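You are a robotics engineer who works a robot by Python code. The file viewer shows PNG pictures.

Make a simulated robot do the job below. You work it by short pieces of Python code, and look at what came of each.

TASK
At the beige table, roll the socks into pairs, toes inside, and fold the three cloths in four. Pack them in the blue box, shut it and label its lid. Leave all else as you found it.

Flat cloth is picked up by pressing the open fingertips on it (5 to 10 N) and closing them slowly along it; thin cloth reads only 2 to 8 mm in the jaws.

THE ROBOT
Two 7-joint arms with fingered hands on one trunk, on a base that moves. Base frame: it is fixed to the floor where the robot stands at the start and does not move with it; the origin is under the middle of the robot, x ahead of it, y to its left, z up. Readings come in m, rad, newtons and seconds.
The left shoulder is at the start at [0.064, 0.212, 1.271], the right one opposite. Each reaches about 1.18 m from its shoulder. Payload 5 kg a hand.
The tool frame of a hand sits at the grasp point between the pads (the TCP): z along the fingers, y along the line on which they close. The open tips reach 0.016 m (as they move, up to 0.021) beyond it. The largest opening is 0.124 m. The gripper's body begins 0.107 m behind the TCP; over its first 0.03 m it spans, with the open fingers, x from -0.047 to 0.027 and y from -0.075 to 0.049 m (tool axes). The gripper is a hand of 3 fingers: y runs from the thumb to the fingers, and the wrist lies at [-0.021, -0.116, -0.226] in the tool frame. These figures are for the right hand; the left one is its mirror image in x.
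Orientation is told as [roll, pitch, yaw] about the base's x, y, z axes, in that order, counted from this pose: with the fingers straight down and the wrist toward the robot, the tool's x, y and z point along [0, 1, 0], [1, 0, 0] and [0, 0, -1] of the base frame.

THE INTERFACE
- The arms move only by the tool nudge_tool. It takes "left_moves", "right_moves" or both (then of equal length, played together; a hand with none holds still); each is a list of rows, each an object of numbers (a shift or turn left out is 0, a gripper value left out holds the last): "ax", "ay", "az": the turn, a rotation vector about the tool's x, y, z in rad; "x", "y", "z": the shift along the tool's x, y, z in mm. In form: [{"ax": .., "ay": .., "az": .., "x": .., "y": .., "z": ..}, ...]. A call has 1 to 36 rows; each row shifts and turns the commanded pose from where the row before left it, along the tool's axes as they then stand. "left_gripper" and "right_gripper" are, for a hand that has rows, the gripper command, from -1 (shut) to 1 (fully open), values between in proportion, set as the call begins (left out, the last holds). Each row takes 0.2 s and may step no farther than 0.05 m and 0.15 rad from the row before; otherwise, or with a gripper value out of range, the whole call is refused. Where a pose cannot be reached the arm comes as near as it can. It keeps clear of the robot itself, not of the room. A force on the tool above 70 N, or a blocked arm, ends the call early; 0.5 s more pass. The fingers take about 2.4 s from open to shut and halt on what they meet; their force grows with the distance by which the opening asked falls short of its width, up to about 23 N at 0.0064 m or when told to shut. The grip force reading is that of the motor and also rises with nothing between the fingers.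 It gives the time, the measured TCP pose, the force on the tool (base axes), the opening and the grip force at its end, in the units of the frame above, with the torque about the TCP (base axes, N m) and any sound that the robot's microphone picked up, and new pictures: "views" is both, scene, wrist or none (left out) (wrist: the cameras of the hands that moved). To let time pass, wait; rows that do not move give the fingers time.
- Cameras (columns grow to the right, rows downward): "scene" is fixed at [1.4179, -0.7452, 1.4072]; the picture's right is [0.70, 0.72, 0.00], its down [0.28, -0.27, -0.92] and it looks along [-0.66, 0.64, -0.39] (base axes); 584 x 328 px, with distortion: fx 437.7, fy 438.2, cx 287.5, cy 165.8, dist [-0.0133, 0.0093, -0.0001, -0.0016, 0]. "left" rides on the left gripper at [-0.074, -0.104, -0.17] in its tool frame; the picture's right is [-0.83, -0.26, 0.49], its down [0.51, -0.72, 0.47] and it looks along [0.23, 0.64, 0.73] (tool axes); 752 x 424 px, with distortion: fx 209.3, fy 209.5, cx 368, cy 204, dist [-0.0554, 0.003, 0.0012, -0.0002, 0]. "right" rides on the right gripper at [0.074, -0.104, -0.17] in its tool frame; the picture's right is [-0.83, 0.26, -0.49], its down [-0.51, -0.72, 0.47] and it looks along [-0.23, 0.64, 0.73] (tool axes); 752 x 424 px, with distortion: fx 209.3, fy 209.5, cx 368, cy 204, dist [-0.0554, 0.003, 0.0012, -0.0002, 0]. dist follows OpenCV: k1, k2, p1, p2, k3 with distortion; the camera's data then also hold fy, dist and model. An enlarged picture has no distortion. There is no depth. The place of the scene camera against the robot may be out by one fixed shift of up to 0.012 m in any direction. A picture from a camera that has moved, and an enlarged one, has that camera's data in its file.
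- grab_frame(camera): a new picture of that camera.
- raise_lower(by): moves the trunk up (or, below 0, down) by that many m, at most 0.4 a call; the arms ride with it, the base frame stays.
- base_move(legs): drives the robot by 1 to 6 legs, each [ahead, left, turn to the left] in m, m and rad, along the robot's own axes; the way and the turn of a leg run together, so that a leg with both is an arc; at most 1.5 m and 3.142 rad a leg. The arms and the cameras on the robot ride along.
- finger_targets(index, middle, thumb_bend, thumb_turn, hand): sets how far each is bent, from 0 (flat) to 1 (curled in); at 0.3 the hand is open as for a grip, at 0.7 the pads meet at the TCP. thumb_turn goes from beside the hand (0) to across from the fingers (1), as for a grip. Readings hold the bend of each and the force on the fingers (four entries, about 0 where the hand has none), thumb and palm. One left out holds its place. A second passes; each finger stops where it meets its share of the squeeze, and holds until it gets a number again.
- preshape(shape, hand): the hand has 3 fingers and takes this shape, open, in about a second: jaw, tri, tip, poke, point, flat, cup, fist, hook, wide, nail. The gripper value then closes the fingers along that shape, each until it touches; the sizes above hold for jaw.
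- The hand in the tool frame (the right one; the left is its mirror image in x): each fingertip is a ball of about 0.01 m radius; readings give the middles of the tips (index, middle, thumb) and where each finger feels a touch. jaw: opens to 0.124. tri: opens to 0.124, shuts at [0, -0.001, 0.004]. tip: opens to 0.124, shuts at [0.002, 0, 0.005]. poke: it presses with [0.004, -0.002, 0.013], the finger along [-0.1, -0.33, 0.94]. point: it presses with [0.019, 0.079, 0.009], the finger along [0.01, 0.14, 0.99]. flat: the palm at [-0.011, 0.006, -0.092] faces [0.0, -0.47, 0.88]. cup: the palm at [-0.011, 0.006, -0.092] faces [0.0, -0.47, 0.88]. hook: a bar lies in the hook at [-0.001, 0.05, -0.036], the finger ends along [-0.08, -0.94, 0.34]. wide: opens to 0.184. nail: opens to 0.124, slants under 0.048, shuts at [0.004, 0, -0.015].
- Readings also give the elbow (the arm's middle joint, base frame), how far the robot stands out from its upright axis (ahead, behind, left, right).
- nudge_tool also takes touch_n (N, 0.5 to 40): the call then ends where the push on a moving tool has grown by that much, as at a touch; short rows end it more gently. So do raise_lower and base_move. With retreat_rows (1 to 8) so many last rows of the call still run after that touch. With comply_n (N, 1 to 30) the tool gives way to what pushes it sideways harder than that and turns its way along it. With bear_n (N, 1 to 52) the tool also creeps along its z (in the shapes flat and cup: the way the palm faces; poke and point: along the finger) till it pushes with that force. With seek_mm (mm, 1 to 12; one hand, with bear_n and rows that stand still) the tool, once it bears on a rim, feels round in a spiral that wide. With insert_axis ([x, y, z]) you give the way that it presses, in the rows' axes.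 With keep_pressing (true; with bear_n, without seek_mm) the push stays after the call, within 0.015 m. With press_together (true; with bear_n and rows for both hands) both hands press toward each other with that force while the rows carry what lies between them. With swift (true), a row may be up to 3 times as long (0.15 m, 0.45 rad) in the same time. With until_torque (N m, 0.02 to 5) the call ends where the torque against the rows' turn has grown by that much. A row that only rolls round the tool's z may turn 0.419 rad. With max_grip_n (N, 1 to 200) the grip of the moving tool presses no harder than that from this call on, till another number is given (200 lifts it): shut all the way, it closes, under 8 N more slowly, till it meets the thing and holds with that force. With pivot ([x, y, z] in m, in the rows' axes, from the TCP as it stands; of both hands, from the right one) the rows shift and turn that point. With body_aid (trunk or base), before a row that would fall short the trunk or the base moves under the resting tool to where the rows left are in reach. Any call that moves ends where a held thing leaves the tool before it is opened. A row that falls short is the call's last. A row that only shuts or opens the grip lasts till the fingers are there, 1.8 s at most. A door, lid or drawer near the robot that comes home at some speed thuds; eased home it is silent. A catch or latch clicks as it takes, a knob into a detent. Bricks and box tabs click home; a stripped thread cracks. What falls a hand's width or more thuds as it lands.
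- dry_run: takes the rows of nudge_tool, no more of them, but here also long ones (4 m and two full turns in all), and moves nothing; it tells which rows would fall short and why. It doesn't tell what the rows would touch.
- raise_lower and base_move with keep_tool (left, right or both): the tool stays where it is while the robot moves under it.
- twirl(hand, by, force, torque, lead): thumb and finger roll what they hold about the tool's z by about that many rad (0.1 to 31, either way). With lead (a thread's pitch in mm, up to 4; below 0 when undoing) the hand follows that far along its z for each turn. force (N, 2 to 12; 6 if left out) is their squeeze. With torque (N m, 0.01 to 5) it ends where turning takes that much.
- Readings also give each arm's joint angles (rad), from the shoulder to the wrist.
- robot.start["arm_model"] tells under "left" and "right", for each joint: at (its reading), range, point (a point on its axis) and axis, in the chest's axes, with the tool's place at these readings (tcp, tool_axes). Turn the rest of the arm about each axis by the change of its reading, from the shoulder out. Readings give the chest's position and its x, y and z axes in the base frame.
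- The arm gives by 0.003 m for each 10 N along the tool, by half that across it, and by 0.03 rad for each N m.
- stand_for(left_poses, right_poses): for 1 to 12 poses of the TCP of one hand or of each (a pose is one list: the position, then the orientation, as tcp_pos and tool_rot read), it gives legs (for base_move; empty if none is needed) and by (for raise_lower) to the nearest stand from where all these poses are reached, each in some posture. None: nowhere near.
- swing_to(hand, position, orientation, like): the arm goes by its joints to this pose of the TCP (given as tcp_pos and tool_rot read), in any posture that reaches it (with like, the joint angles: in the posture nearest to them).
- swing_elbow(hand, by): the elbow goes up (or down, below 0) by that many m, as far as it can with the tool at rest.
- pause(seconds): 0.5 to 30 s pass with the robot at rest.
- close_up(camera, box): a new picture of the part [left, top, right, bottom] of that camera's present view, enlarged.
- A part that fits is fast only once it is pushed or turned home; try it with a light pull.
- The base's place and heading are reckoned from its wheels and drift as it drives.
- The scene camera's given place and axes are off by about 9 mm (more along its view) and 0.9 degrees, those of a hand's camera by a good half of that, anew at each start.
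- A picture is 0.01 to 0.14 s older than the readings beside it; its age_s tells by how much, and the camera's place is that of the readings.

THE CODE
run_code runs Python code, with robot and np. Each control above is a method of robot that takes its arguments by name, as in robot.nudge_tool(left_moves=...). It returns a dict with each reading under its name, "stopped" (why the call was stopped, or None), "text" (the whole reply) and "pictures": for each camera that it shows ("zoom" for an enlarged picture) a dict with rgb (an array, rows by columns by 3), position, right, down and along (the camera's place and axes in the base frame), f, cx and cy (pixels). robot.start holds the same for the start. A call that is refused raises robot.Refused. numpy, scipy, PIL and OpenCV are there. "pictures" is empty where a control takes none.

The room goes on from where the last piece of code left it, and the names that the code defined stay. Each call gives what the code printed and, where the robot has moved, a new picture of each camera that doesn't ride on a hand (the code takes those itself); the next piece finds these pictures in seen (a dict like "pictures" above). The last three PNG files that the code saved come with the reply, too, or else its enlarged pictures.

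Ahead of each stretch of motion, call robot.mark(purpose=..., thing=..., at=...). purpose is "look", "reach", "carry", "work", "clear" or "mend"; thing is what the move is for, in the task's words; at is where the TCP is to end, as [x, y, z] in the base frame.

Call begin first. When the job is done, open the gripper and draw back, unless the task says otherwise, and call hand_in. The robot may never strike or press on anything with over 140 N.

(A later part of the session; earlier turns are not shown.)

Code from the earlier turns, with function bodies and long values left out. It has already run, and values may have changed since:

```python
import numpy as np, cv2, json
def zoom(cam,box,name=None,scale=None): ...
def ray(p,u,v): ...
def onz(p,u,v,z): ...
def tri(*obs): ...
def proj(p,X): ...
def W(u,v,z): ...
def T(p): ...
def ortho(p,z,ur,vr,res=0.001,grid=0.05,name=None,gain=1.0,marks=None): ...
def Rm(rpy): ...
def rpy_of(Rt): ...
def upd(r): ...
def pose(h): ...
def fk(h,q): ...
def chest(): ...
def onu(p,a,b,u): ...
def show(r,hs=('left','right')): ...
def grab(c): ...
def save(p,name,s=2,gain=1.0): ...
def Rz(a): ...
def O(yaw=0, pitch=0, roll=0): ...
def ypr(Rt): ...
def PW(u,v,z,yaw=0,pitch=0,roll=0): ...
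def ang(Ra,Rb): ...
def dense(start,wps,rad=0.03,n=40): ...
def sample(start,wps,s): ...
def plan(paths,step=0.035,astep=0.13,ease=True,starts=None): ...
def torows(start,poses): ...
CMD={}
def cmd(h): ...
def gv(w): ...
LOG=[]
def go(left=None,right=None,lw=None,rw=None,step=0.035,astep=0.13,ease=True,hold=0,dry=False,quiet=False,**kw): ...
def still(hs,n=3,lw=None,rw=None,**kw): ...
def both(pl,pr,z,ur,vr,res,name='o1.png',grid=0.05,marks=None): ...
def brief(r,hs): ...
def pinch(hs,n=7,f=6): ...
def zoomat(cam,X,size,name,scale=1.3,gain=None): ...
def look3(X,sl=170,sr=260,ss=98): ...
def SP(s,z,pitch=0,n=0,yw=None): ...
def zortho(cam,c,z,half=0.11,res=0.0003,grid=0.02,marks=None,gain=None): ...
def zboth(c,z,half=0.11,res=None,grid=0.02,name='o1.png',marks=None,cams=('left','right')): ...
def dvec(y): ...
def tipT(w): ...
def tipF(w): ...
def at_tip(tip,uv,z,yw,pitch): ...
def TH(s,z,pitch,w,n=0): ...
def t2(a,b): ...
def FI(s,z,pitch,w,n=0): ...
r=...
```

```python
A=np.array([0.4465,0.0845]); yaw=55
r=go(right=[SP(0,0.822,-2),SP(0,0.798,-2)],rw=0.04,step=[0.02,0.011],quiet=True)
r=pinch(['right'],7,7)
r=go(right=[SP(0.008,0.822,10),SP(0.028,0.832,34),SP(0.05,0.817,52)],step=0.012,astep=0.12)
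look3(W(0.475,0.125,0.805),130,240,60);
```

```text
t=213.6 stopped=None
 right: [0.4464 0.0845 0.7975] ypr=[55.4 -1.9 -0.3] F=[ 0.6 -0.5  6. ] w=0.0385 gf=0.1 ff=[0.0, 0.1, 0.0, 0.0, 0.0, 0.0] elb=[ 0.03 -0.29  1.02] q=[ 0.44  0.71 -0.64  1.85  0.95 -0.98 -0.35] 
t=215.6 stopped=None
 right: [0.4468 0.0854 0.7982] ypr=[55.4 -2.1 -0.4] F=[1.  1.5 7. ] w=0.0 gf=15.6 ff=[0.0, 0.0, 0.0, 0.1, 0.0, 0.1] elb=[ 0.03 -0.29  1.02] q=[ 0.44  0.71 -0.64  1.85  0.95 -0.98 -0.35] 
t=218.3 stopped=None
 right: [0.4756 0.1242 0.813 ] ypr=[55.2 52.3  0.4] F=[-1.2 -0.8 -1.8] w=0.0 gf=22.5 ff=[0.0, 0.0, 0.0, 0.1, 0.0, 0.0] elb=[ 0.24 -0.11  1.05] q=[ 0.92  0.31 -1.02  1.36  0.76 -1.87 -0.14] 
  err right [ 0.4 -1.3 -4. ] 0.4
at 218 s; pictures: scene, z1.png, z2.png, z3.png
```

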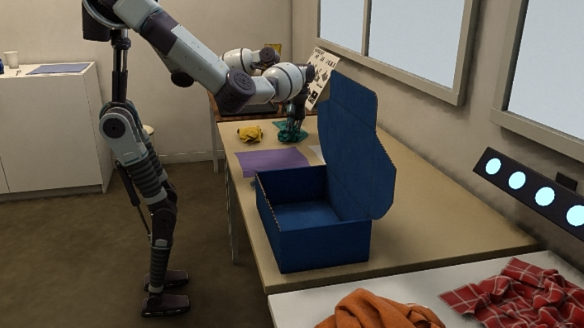

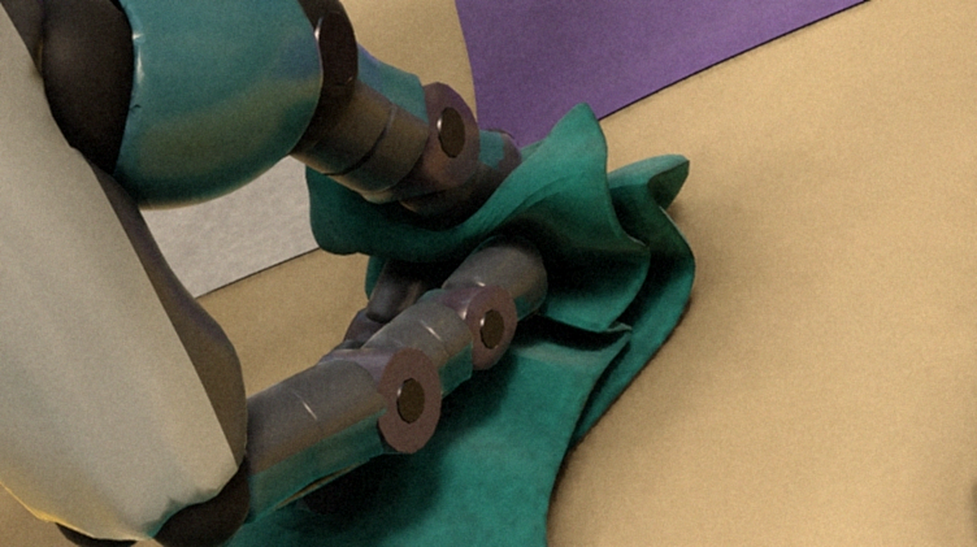

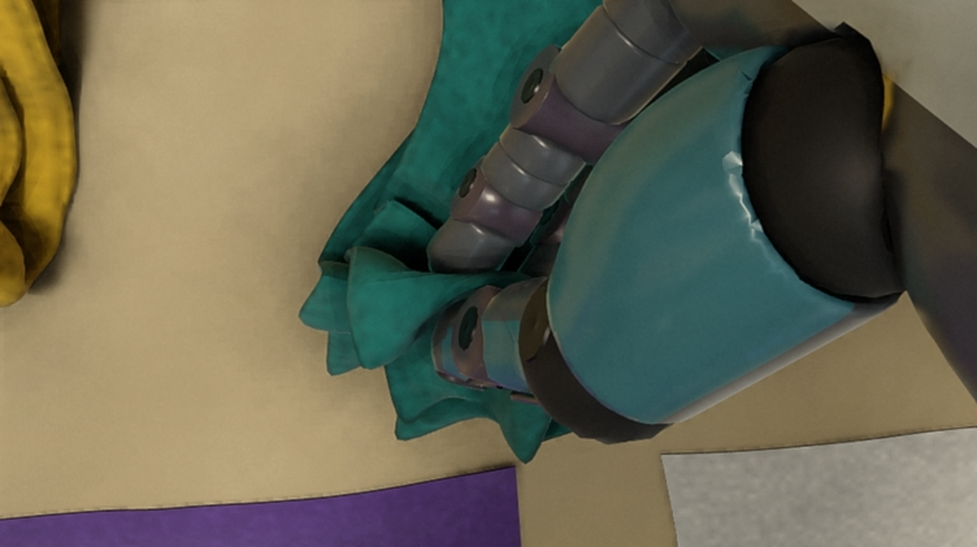

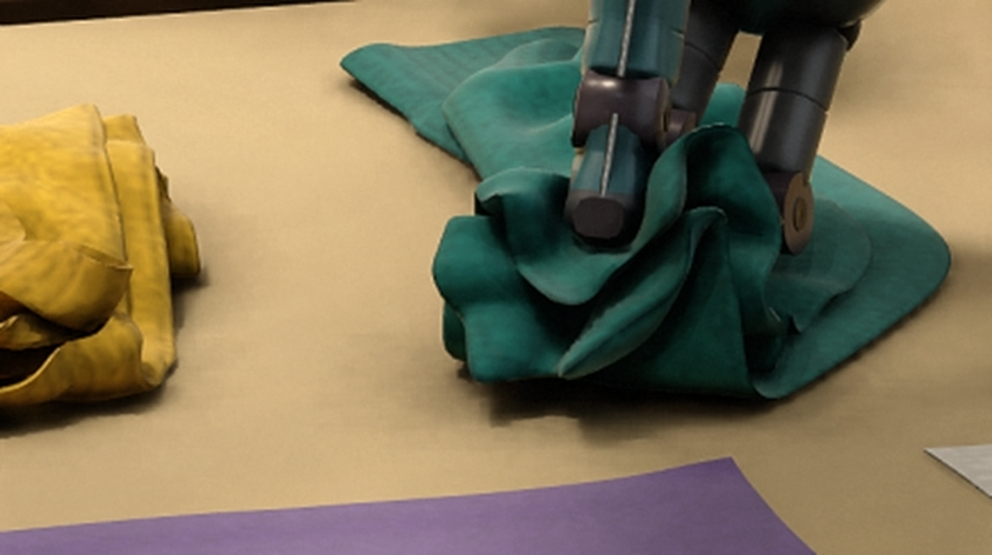

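```python
r=go(right=[SP(0.07,0.822,52),SP(0.092,0.816,52)],step=0.01,quiet=True)
look3(W(0.49,0.15,0.805),130,240,60);
```

```text
at 220 s; pictures: scene, z1.png, z2.png, z3.png
```

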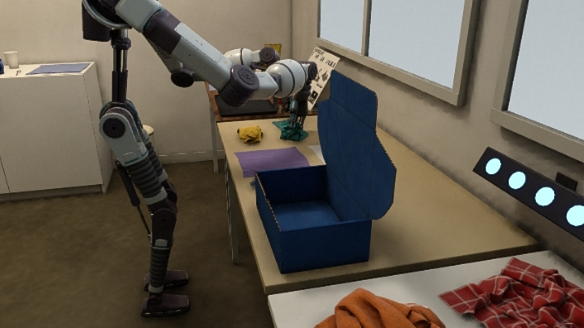

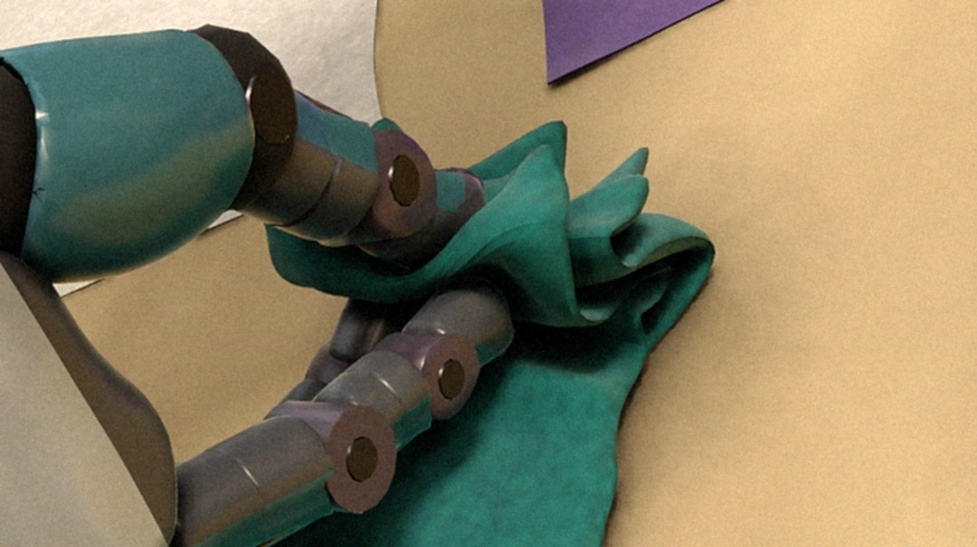

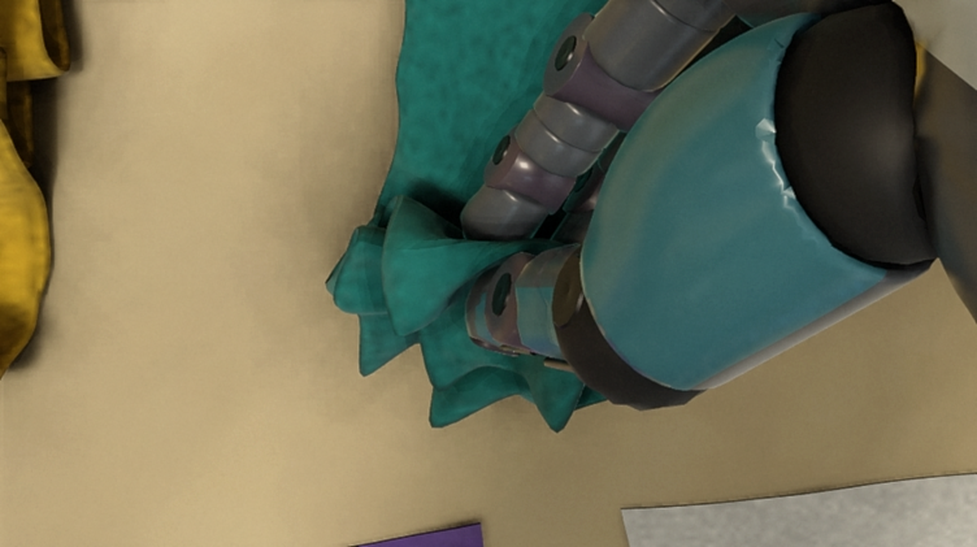

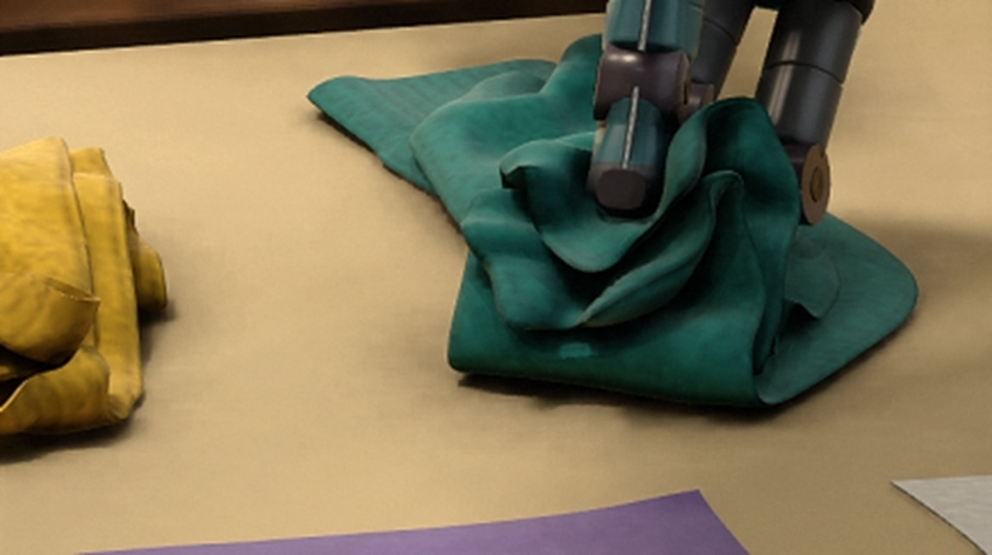

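```python
r=go(right=[TH(0.082,0.834,35,0.028),TH(0.083,0.829,20,0.035),TH(0.083,0.812,3,0.035),TH(0.078,0.85,0,0.035),SP(0.065,0.865,-10)],rw=0.035,step=[0.012,0.012,0.01,0.02,0.025],ease=False)
look3(W(0.49,0.15,0.80),130,240,60);
```

```text
t=222.6 stopped=None
 right: [0.4841 0.1372 0.8658] ypr=[ 54.8 -10.3  -0.2] F=[ 0.3 -0.2  0.2] w=0.0348 gf=0.1 ff=[0.0, 0.0, 0.0, 0.1, 0.0, 0.0] elb=[ 0.06 -0.26  1.01] q=[ 0.49  0.64 -0.6   1.88  0.96 -0.97 -0.33] 
  err right [ 0.3 -0.6  0.8] 0.4
at 223 s; pictures: scene, z1.png, z2.png, z3.png
```

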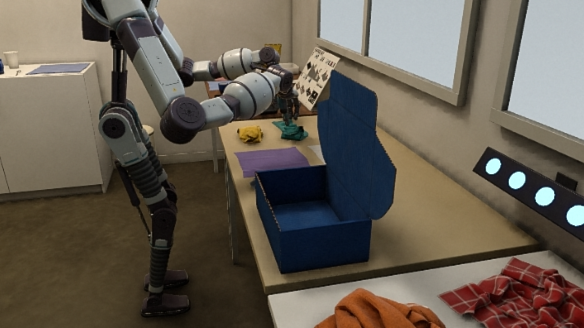

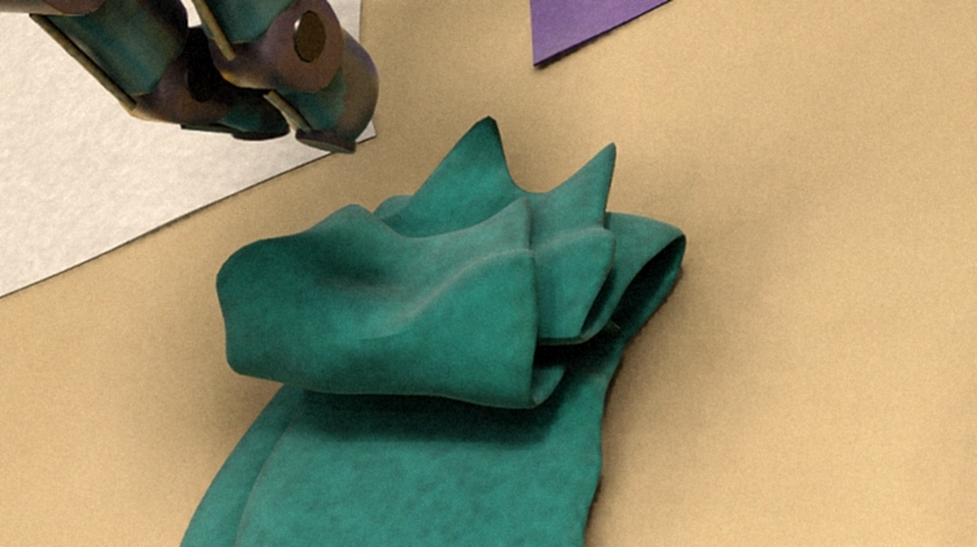

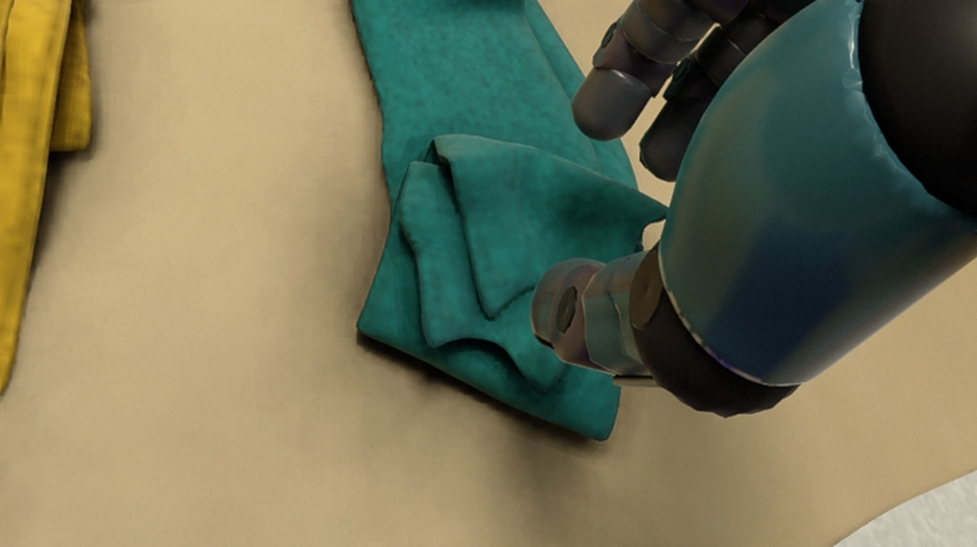

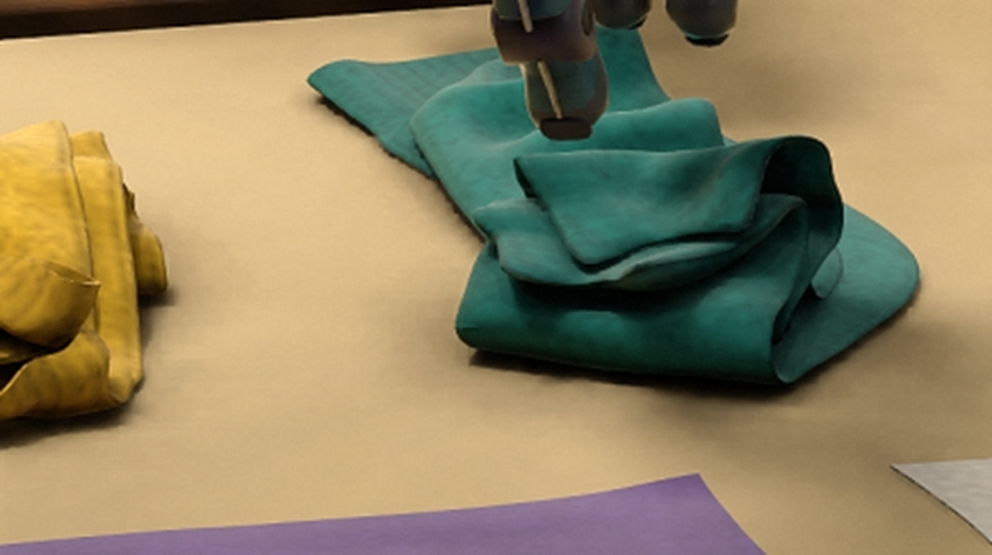

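```python
zl,zr,zs=look3(W(0.49,0.15,0.80),130,240,60)
print('lower near tip',t2((612,143),(428,345)))
print('lower far tip',t2((490,117),(545,390)))
print('upper near tip',t2((527,198),(487,315)))
print('back fold near',t2((685,238),(358,327)))
print('front crease near',t2((535,405),(435,140)))
print('front crease far',t2((222,272),(665,212)))
zboth((0.50,0.16),0.80,0.11)
```

```text
lower near tip (array([0.4559, 0.1284, 0.8079]), [0.0, 0.0])
lower far tip (array([0.484 , 0.1084, 0.8136]), [0.0, 0.0])
upper near tip (array([0.477 , 0.1338, 0.8064]), [0.0001, 0.0001])
back fold near (array([0.4459, 0.1428, 0.7876]), [0.0005, 0.0005])
front crease near (array([0.4778, 0.1961, 0.8009]), [0.0015, 0.0015])
front crease far (array([0.5434, 0.1508, 0.8281]), [0.0019, 0.0019])
at 223 s; pictures: z2.png, z3.png, o1.png
```

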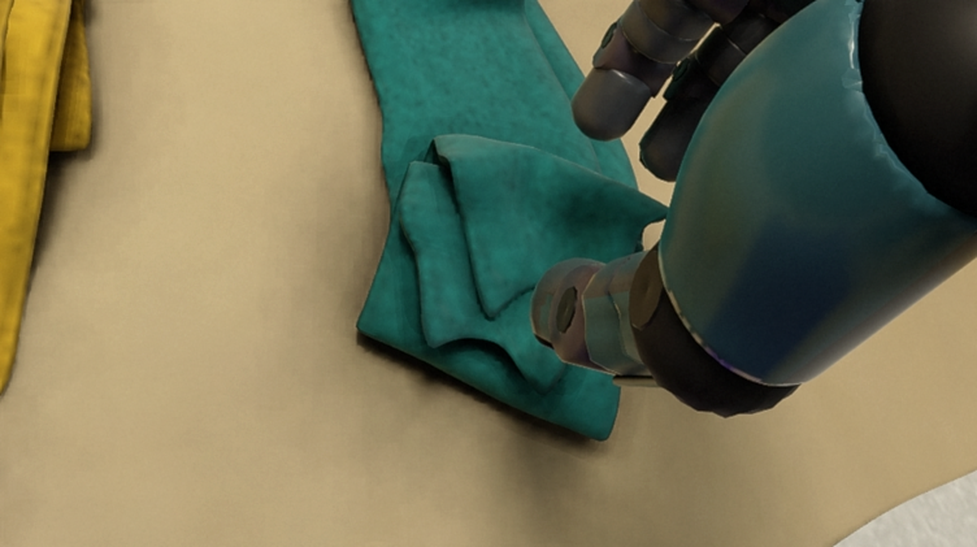

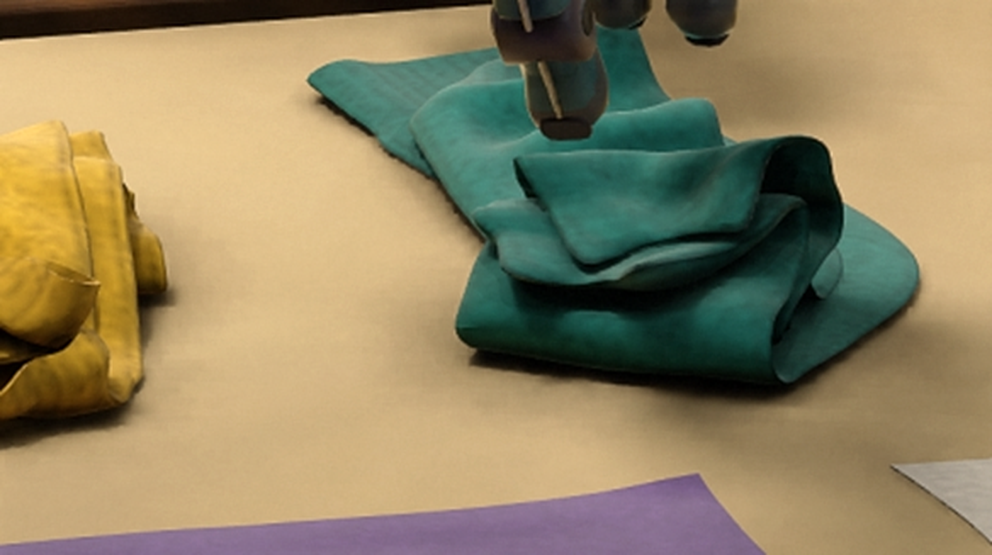

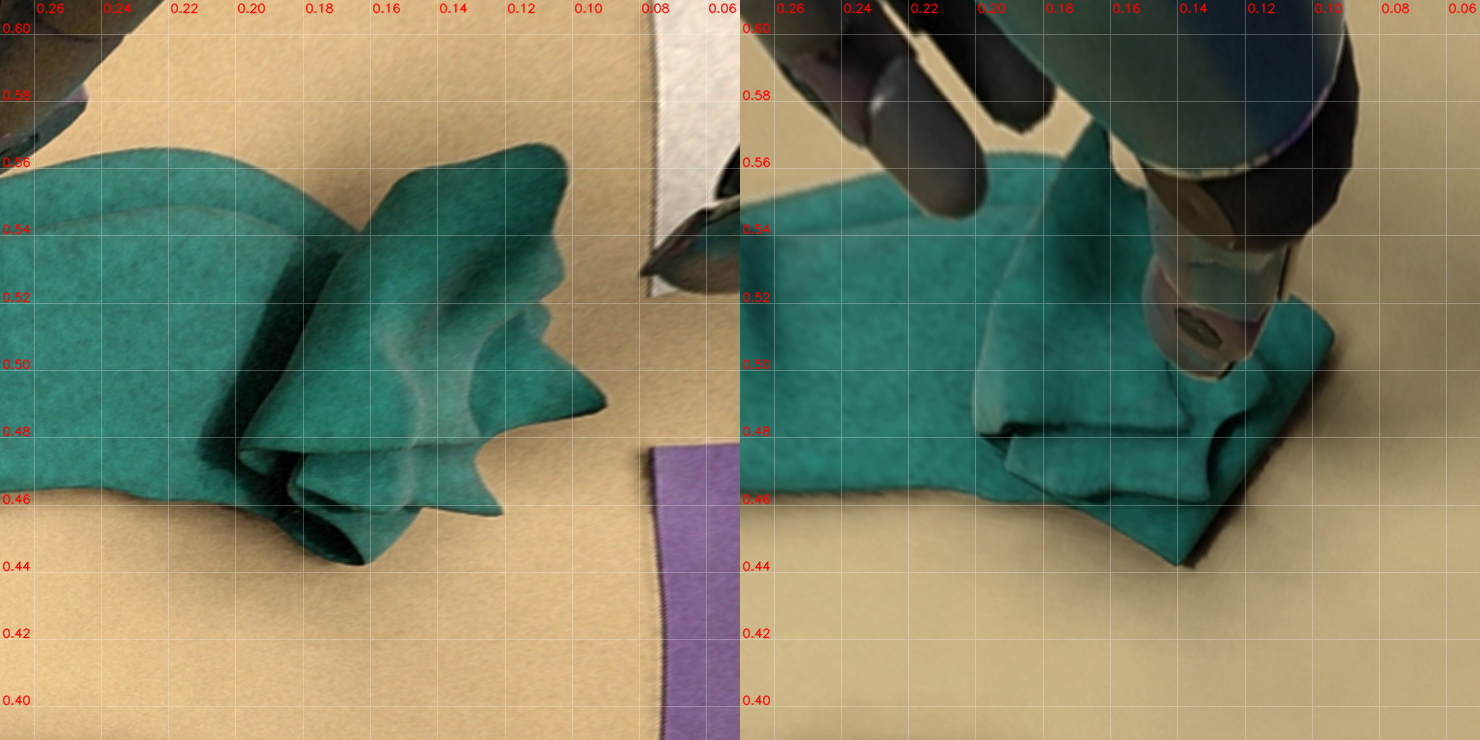

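```python
import inspect
pl=grab('left'); pr=grab('right'); ps=grab('scene')
save(pl,'l.png',1.6); save(pr,'r.png',1.6); save(ps,'s.png',2)
```

```text
at 223 s; pictures: l.png, r.png, s.png
```

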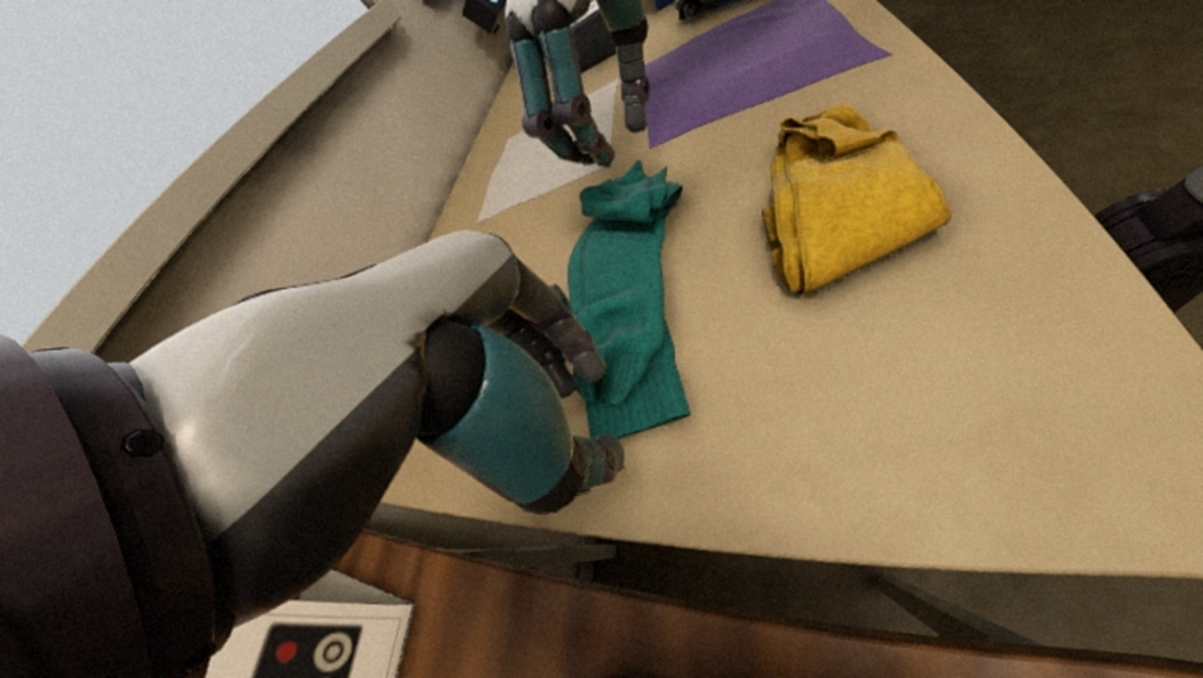

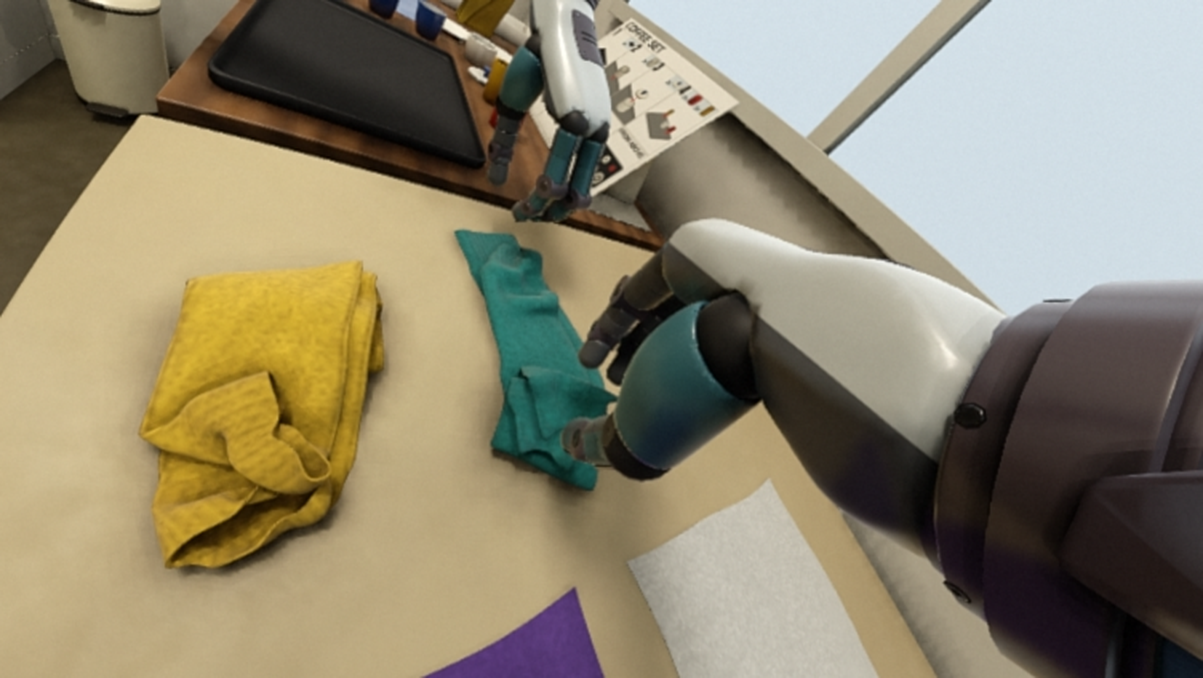

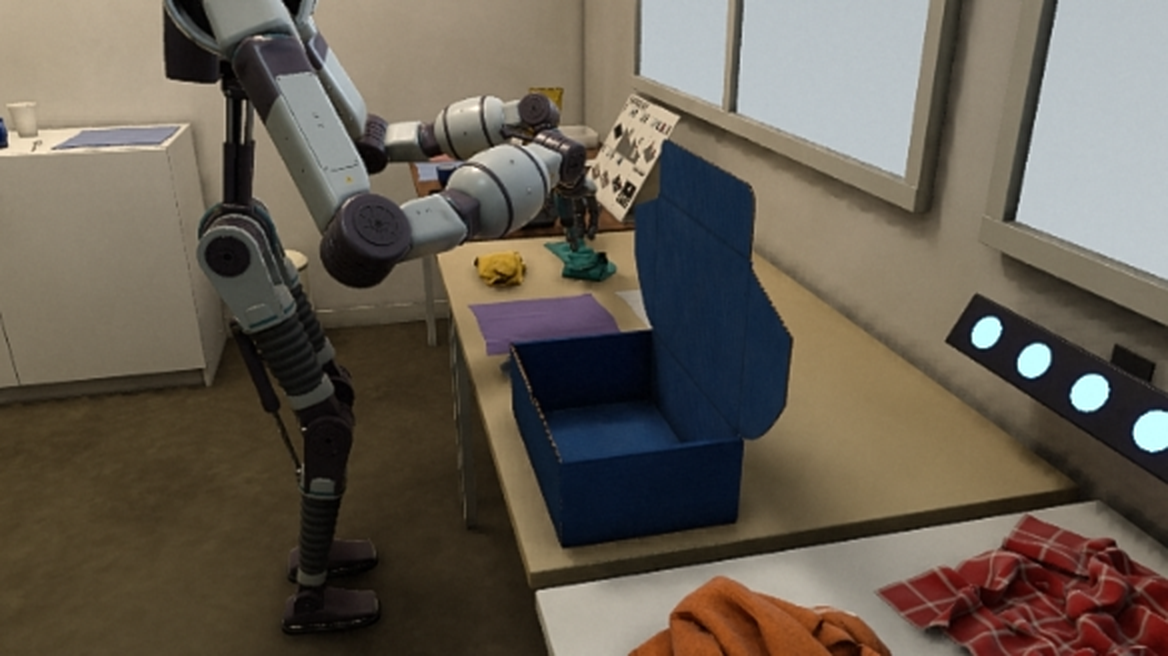

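```python
zl,zr,zs=look3(W(0.485,0.14,0.80))
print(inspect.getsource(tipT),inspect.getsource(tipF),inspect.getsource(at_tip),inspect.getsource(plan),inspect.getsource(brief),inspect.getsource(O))
print(A,yaw)
for h in ('left','right'):
    print(h,[ (np.round(j['range'],2)) for j in robot.start['arm_model'][h]['joints']] if 'joints' in robot.start['arm_model'][h] else robot.start['arm_model'][h].keys())
```

```text
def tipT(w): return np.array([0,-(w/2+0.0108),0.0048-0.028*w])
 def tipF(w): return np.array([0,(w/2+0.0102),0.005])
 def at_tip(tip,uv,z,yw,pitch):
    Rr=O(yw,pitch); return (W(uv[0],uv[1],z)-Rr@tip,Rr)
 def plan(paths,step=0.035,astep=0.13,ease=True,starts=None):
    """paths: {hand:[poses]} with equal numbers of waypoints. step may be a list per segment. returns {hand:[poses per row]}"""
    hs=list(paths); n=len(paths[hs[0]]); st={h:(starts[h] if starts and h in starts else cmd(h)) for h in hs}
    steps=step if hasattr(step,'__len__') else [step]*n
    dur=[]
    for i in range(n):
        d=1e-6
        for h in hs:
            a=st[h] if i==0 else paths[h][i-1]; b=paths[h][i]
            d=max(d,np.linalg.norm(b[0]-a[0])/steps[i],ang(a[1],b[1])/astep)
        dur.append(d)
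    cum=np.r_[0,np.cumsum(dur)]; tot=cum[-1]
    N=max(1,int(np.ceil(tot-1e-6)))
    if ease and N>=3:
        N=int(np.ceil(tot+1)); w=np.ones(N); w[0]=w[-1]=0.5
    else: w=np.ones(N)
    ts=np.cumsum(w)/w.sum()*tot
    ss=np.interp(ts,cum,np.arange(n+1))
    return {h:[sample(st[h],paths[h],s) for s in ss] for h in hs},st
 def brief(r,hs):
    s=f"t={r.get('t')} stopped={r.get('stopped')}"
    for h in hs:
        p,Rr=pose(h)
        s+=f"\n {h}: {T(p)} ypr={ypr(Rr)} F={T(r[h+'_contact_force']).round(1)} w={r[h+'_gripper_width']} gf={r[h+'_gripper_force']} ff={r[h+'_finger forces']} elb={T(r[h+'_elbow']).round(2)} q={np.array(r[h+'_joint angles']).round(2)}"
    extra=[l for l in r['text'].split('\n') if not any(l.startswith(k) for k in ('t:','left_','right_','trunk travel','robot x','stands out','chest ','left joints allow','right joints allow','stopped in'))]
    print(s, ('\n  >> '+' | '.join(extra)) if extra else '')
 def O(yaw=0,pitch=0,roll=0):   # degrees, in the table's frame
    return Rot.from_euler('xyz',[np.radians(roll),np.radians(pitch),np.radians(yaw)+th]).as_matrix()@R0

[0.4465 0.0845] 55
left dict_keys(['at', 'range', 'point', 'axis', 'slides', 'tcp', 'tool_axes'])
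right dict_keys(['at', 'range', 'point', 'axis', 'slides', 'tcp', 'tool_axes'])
at 223 s; pictures: z1.png, z2.png, z3.png
```

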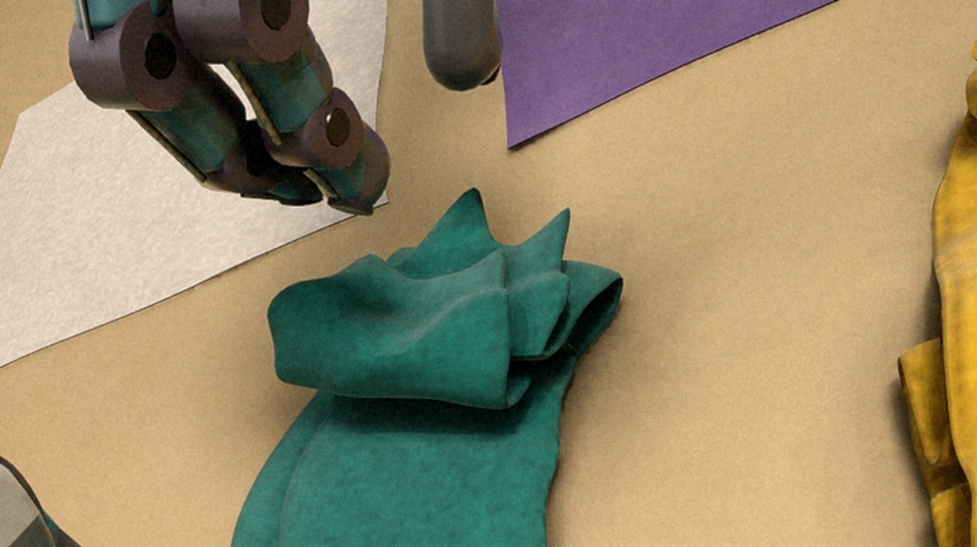

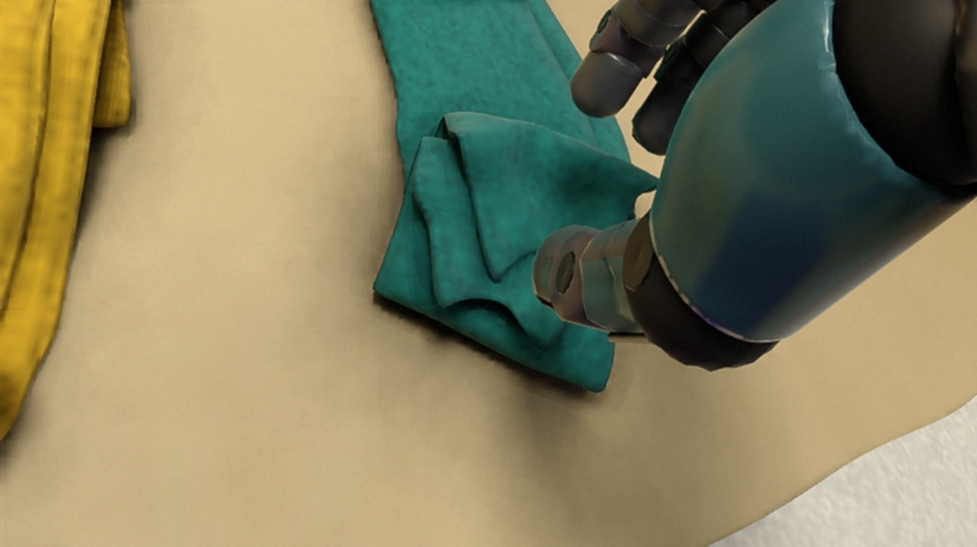

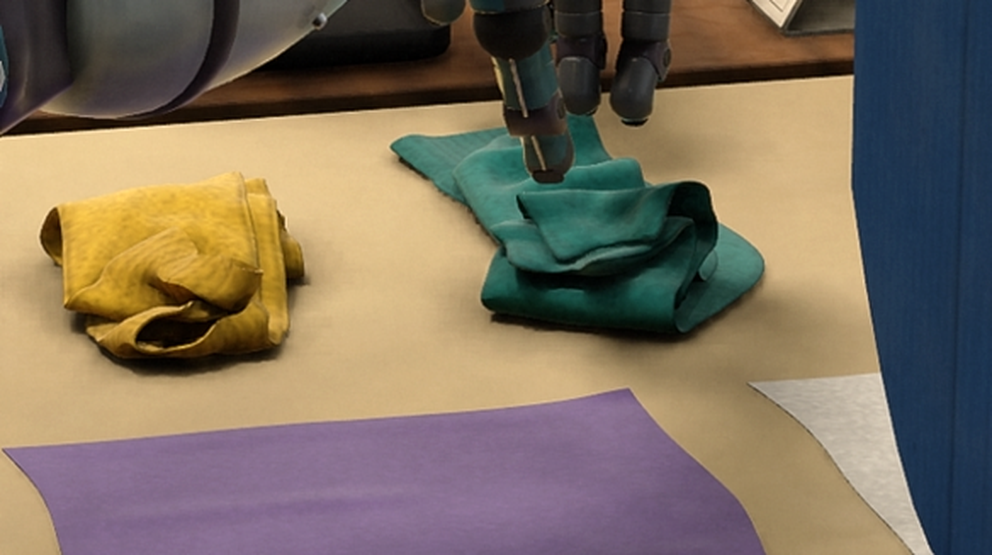

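```python
print(t2((508,405),(443,118)), t2((505,252),(497,280)), t2((567,210),(442,305)), t2((620,278),(375,290)), t2((565,300),(416,200)), t2((545,355),(422,140)))
print(np.round(robot.start['arm_model']['right']['range'],2))
zboth((0.50,0.16),0.808,0.10,grid=0.02)
```

```text
(array([0.4775, 0.1959, 0.801 ]), [0.0009, 0.0009]) (array([0.4777, 0.133 , 0.8053]), [0.0011, 0.0011]) (array([0.4566, 0.1283, 0.8074]), [0.0005, 0.0005]) (array([0.4462, 0.1422, 0.7879]), [0.0002, 0.0002]) (array([0.4587, 0.164 , 0.8037]), [0.0002, 0.0002]) (array([0.465 , 0.1852, 0.8048]), [0.0008, 0.0008])
[[-1.15  2.97]
 [-0.4   2.57]
 [-2.57  2.57]
 [ 0.03  2.51]
 [-2.86  2.86]
 [-2.01  2.01]
 [-3.    3.  ]]
at 223 s; pictures: o1.png
```

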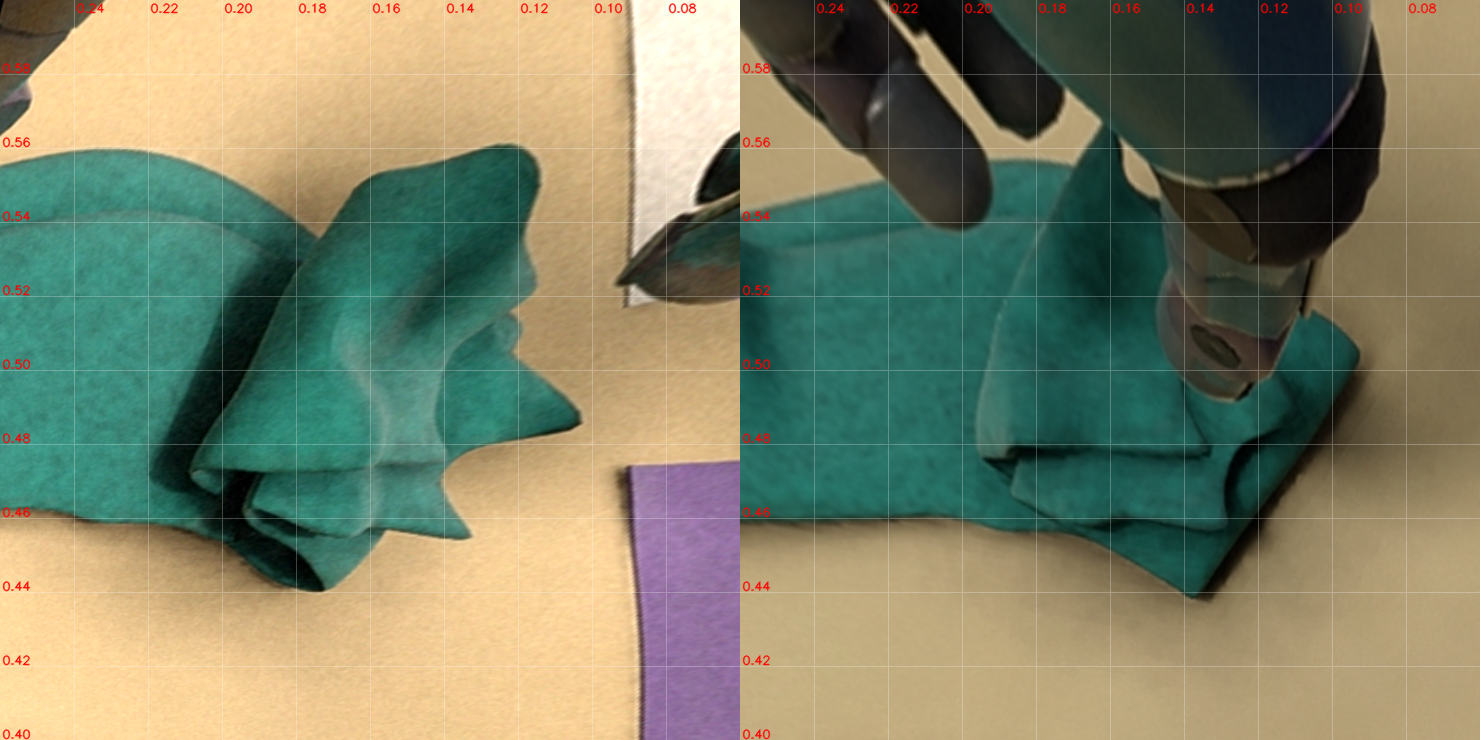

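```python
def rowsgo(left=None,right=None,lw=None,rw=None,quiet=False,**kw):
    paths={h:p for h,p in (('left',left),('right',right)) if p is not None}
    a={h+'_moves':torows(cmd(h),paths[h]) for h in paths}
    if lw is not None: a['left_gripper']=gv(lw)
    if rw is not None: a['right_gripper']=gv(rw)
    r=upd(robot.nudge_tool(**a,**kw)); LOG.append(r['text'])
    for h in paths: CMD.pop(h,None)
    if not quiet: brief(r,list(paths))
    return r
A=np.array([0.503,0.183]); yaw=62
p1=TH(-0.042,0.805,6,0.045)
robot.mark(purpose='reach',thing='teal socks, fold at the toe end',at=list(p1[0]))
go(right=[TH(-0.042,0.832,3,0.045),p1],rw=0.045,step=[0.025,0.012])
zl,zr,zs=look3(W(0.495,0.165,0.805))
```

```text
t=224.2 stopped=None
 right: [0.4987 0.1752 0.8046] ypr=[62.2  6.1  0.4] F=[0.3 0.3 0.7] w=0.0429 gf=0.0 ff=[0.0, 0.1, 0.1, 0.0, 0.0, 0.0] elb=[ 0.13 -0.2   1.01] q=[ 0.67  0.5  -0.78  1.66  0.9  -1.2  -0.37] 
  err right [-0.3 -0.2 -0.4] 0.4
at 224 s; pictures: scene, z1.png, z2.png, z3.png
```

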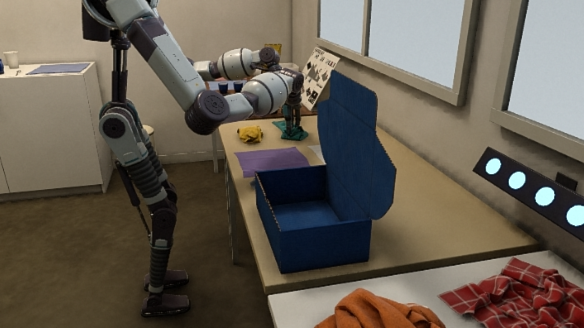

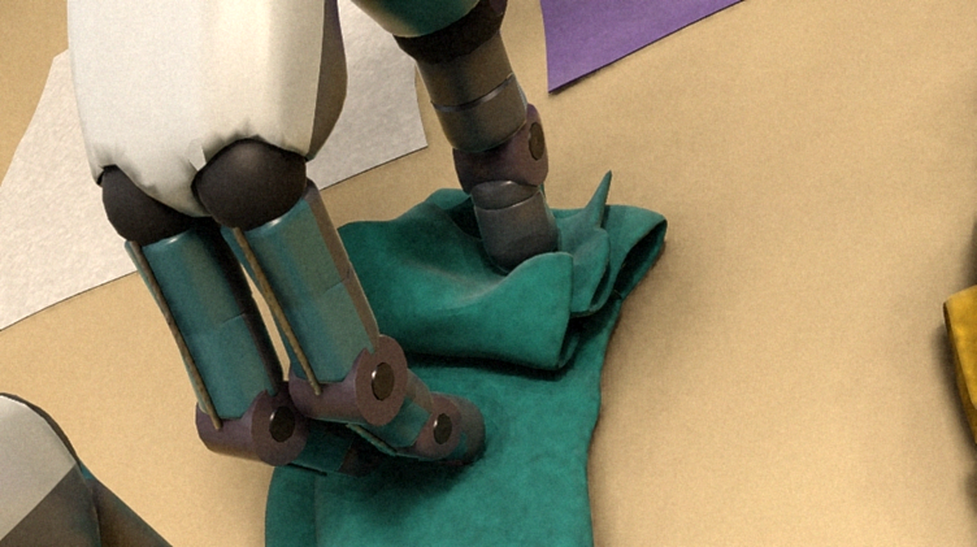

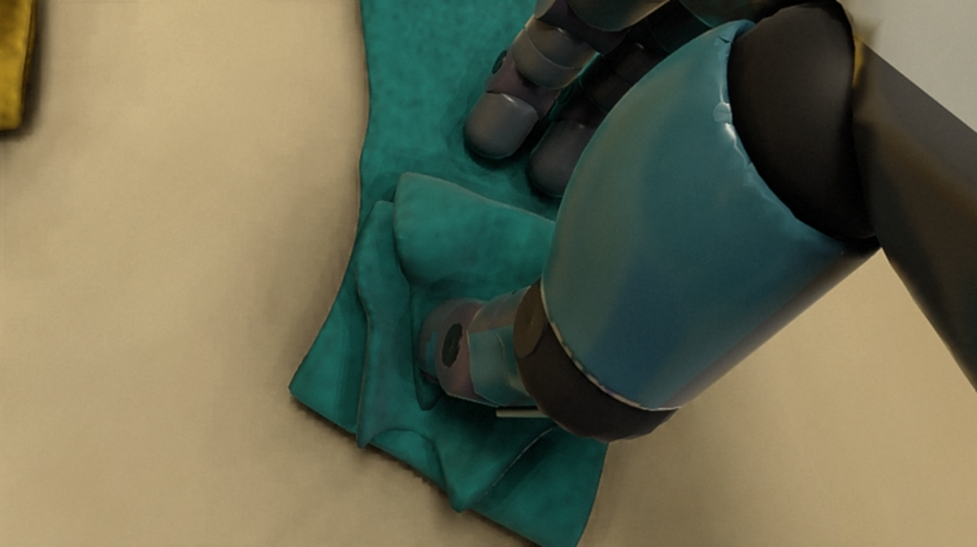

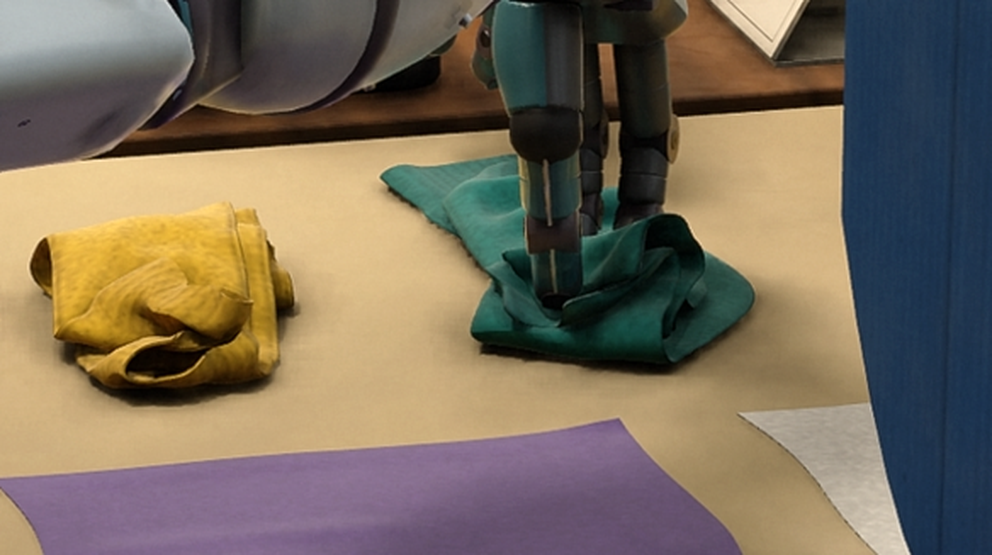

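```python
robot.mark(purpose='work',thing='teal socks: pinch the toe fold and lift',at=list(SP(-0.035,0.87,-10)[0]))
rows=[TH(-0.042,0.805,1,0.035),TH(-0.042,0.805,-3,0.025),TH(-0.042,0.805,-7,0.015)]+[TH(-0.042,0.805,-10,0.008)]*3
rowsgo(right=rows,rw=0)
go(right=[SP(-0.04,0.87,-10)],step=0.02)
zl,zr,zs=look3(W(0.485,0.15,0.835),200,300,120)
```

```text
t=226.1 stopped=None
 right: [0.4897 0.1578 0.8122] ypr=[62.1 -9.8 -0. ] F=[0.4 0.3 1. ] w=0.0 gf=0.0 ff=[0.0, 0.0, 0.0, 0.0, 0.0, 0.1] elb=[ 0.07 -0.24  1.  ] q=[ 0.52  0.59 -0.67  1.74  1.08 -0.93 -0.54] 
t=227.6 stopped=None
 right: [0.4845 0.1483 0.8696] ypr=[62.1 -9.9 -0.1] F=[0.4 0.  0.1] w=0.0 gf=23.2 ff=[0.0, 0.1, 0.0, 0.0, 0.0, 0.0] elb=[ 0.08 -0.26  1.02] q=[ 0.55  0.64 -0.64  1.84  1.09 -1.   -0.46] 
  err right [ 0.2  0.6 -0.4] 0.2
at 228 s; pictures: scene, z1.png, z2.png, z3.png
```

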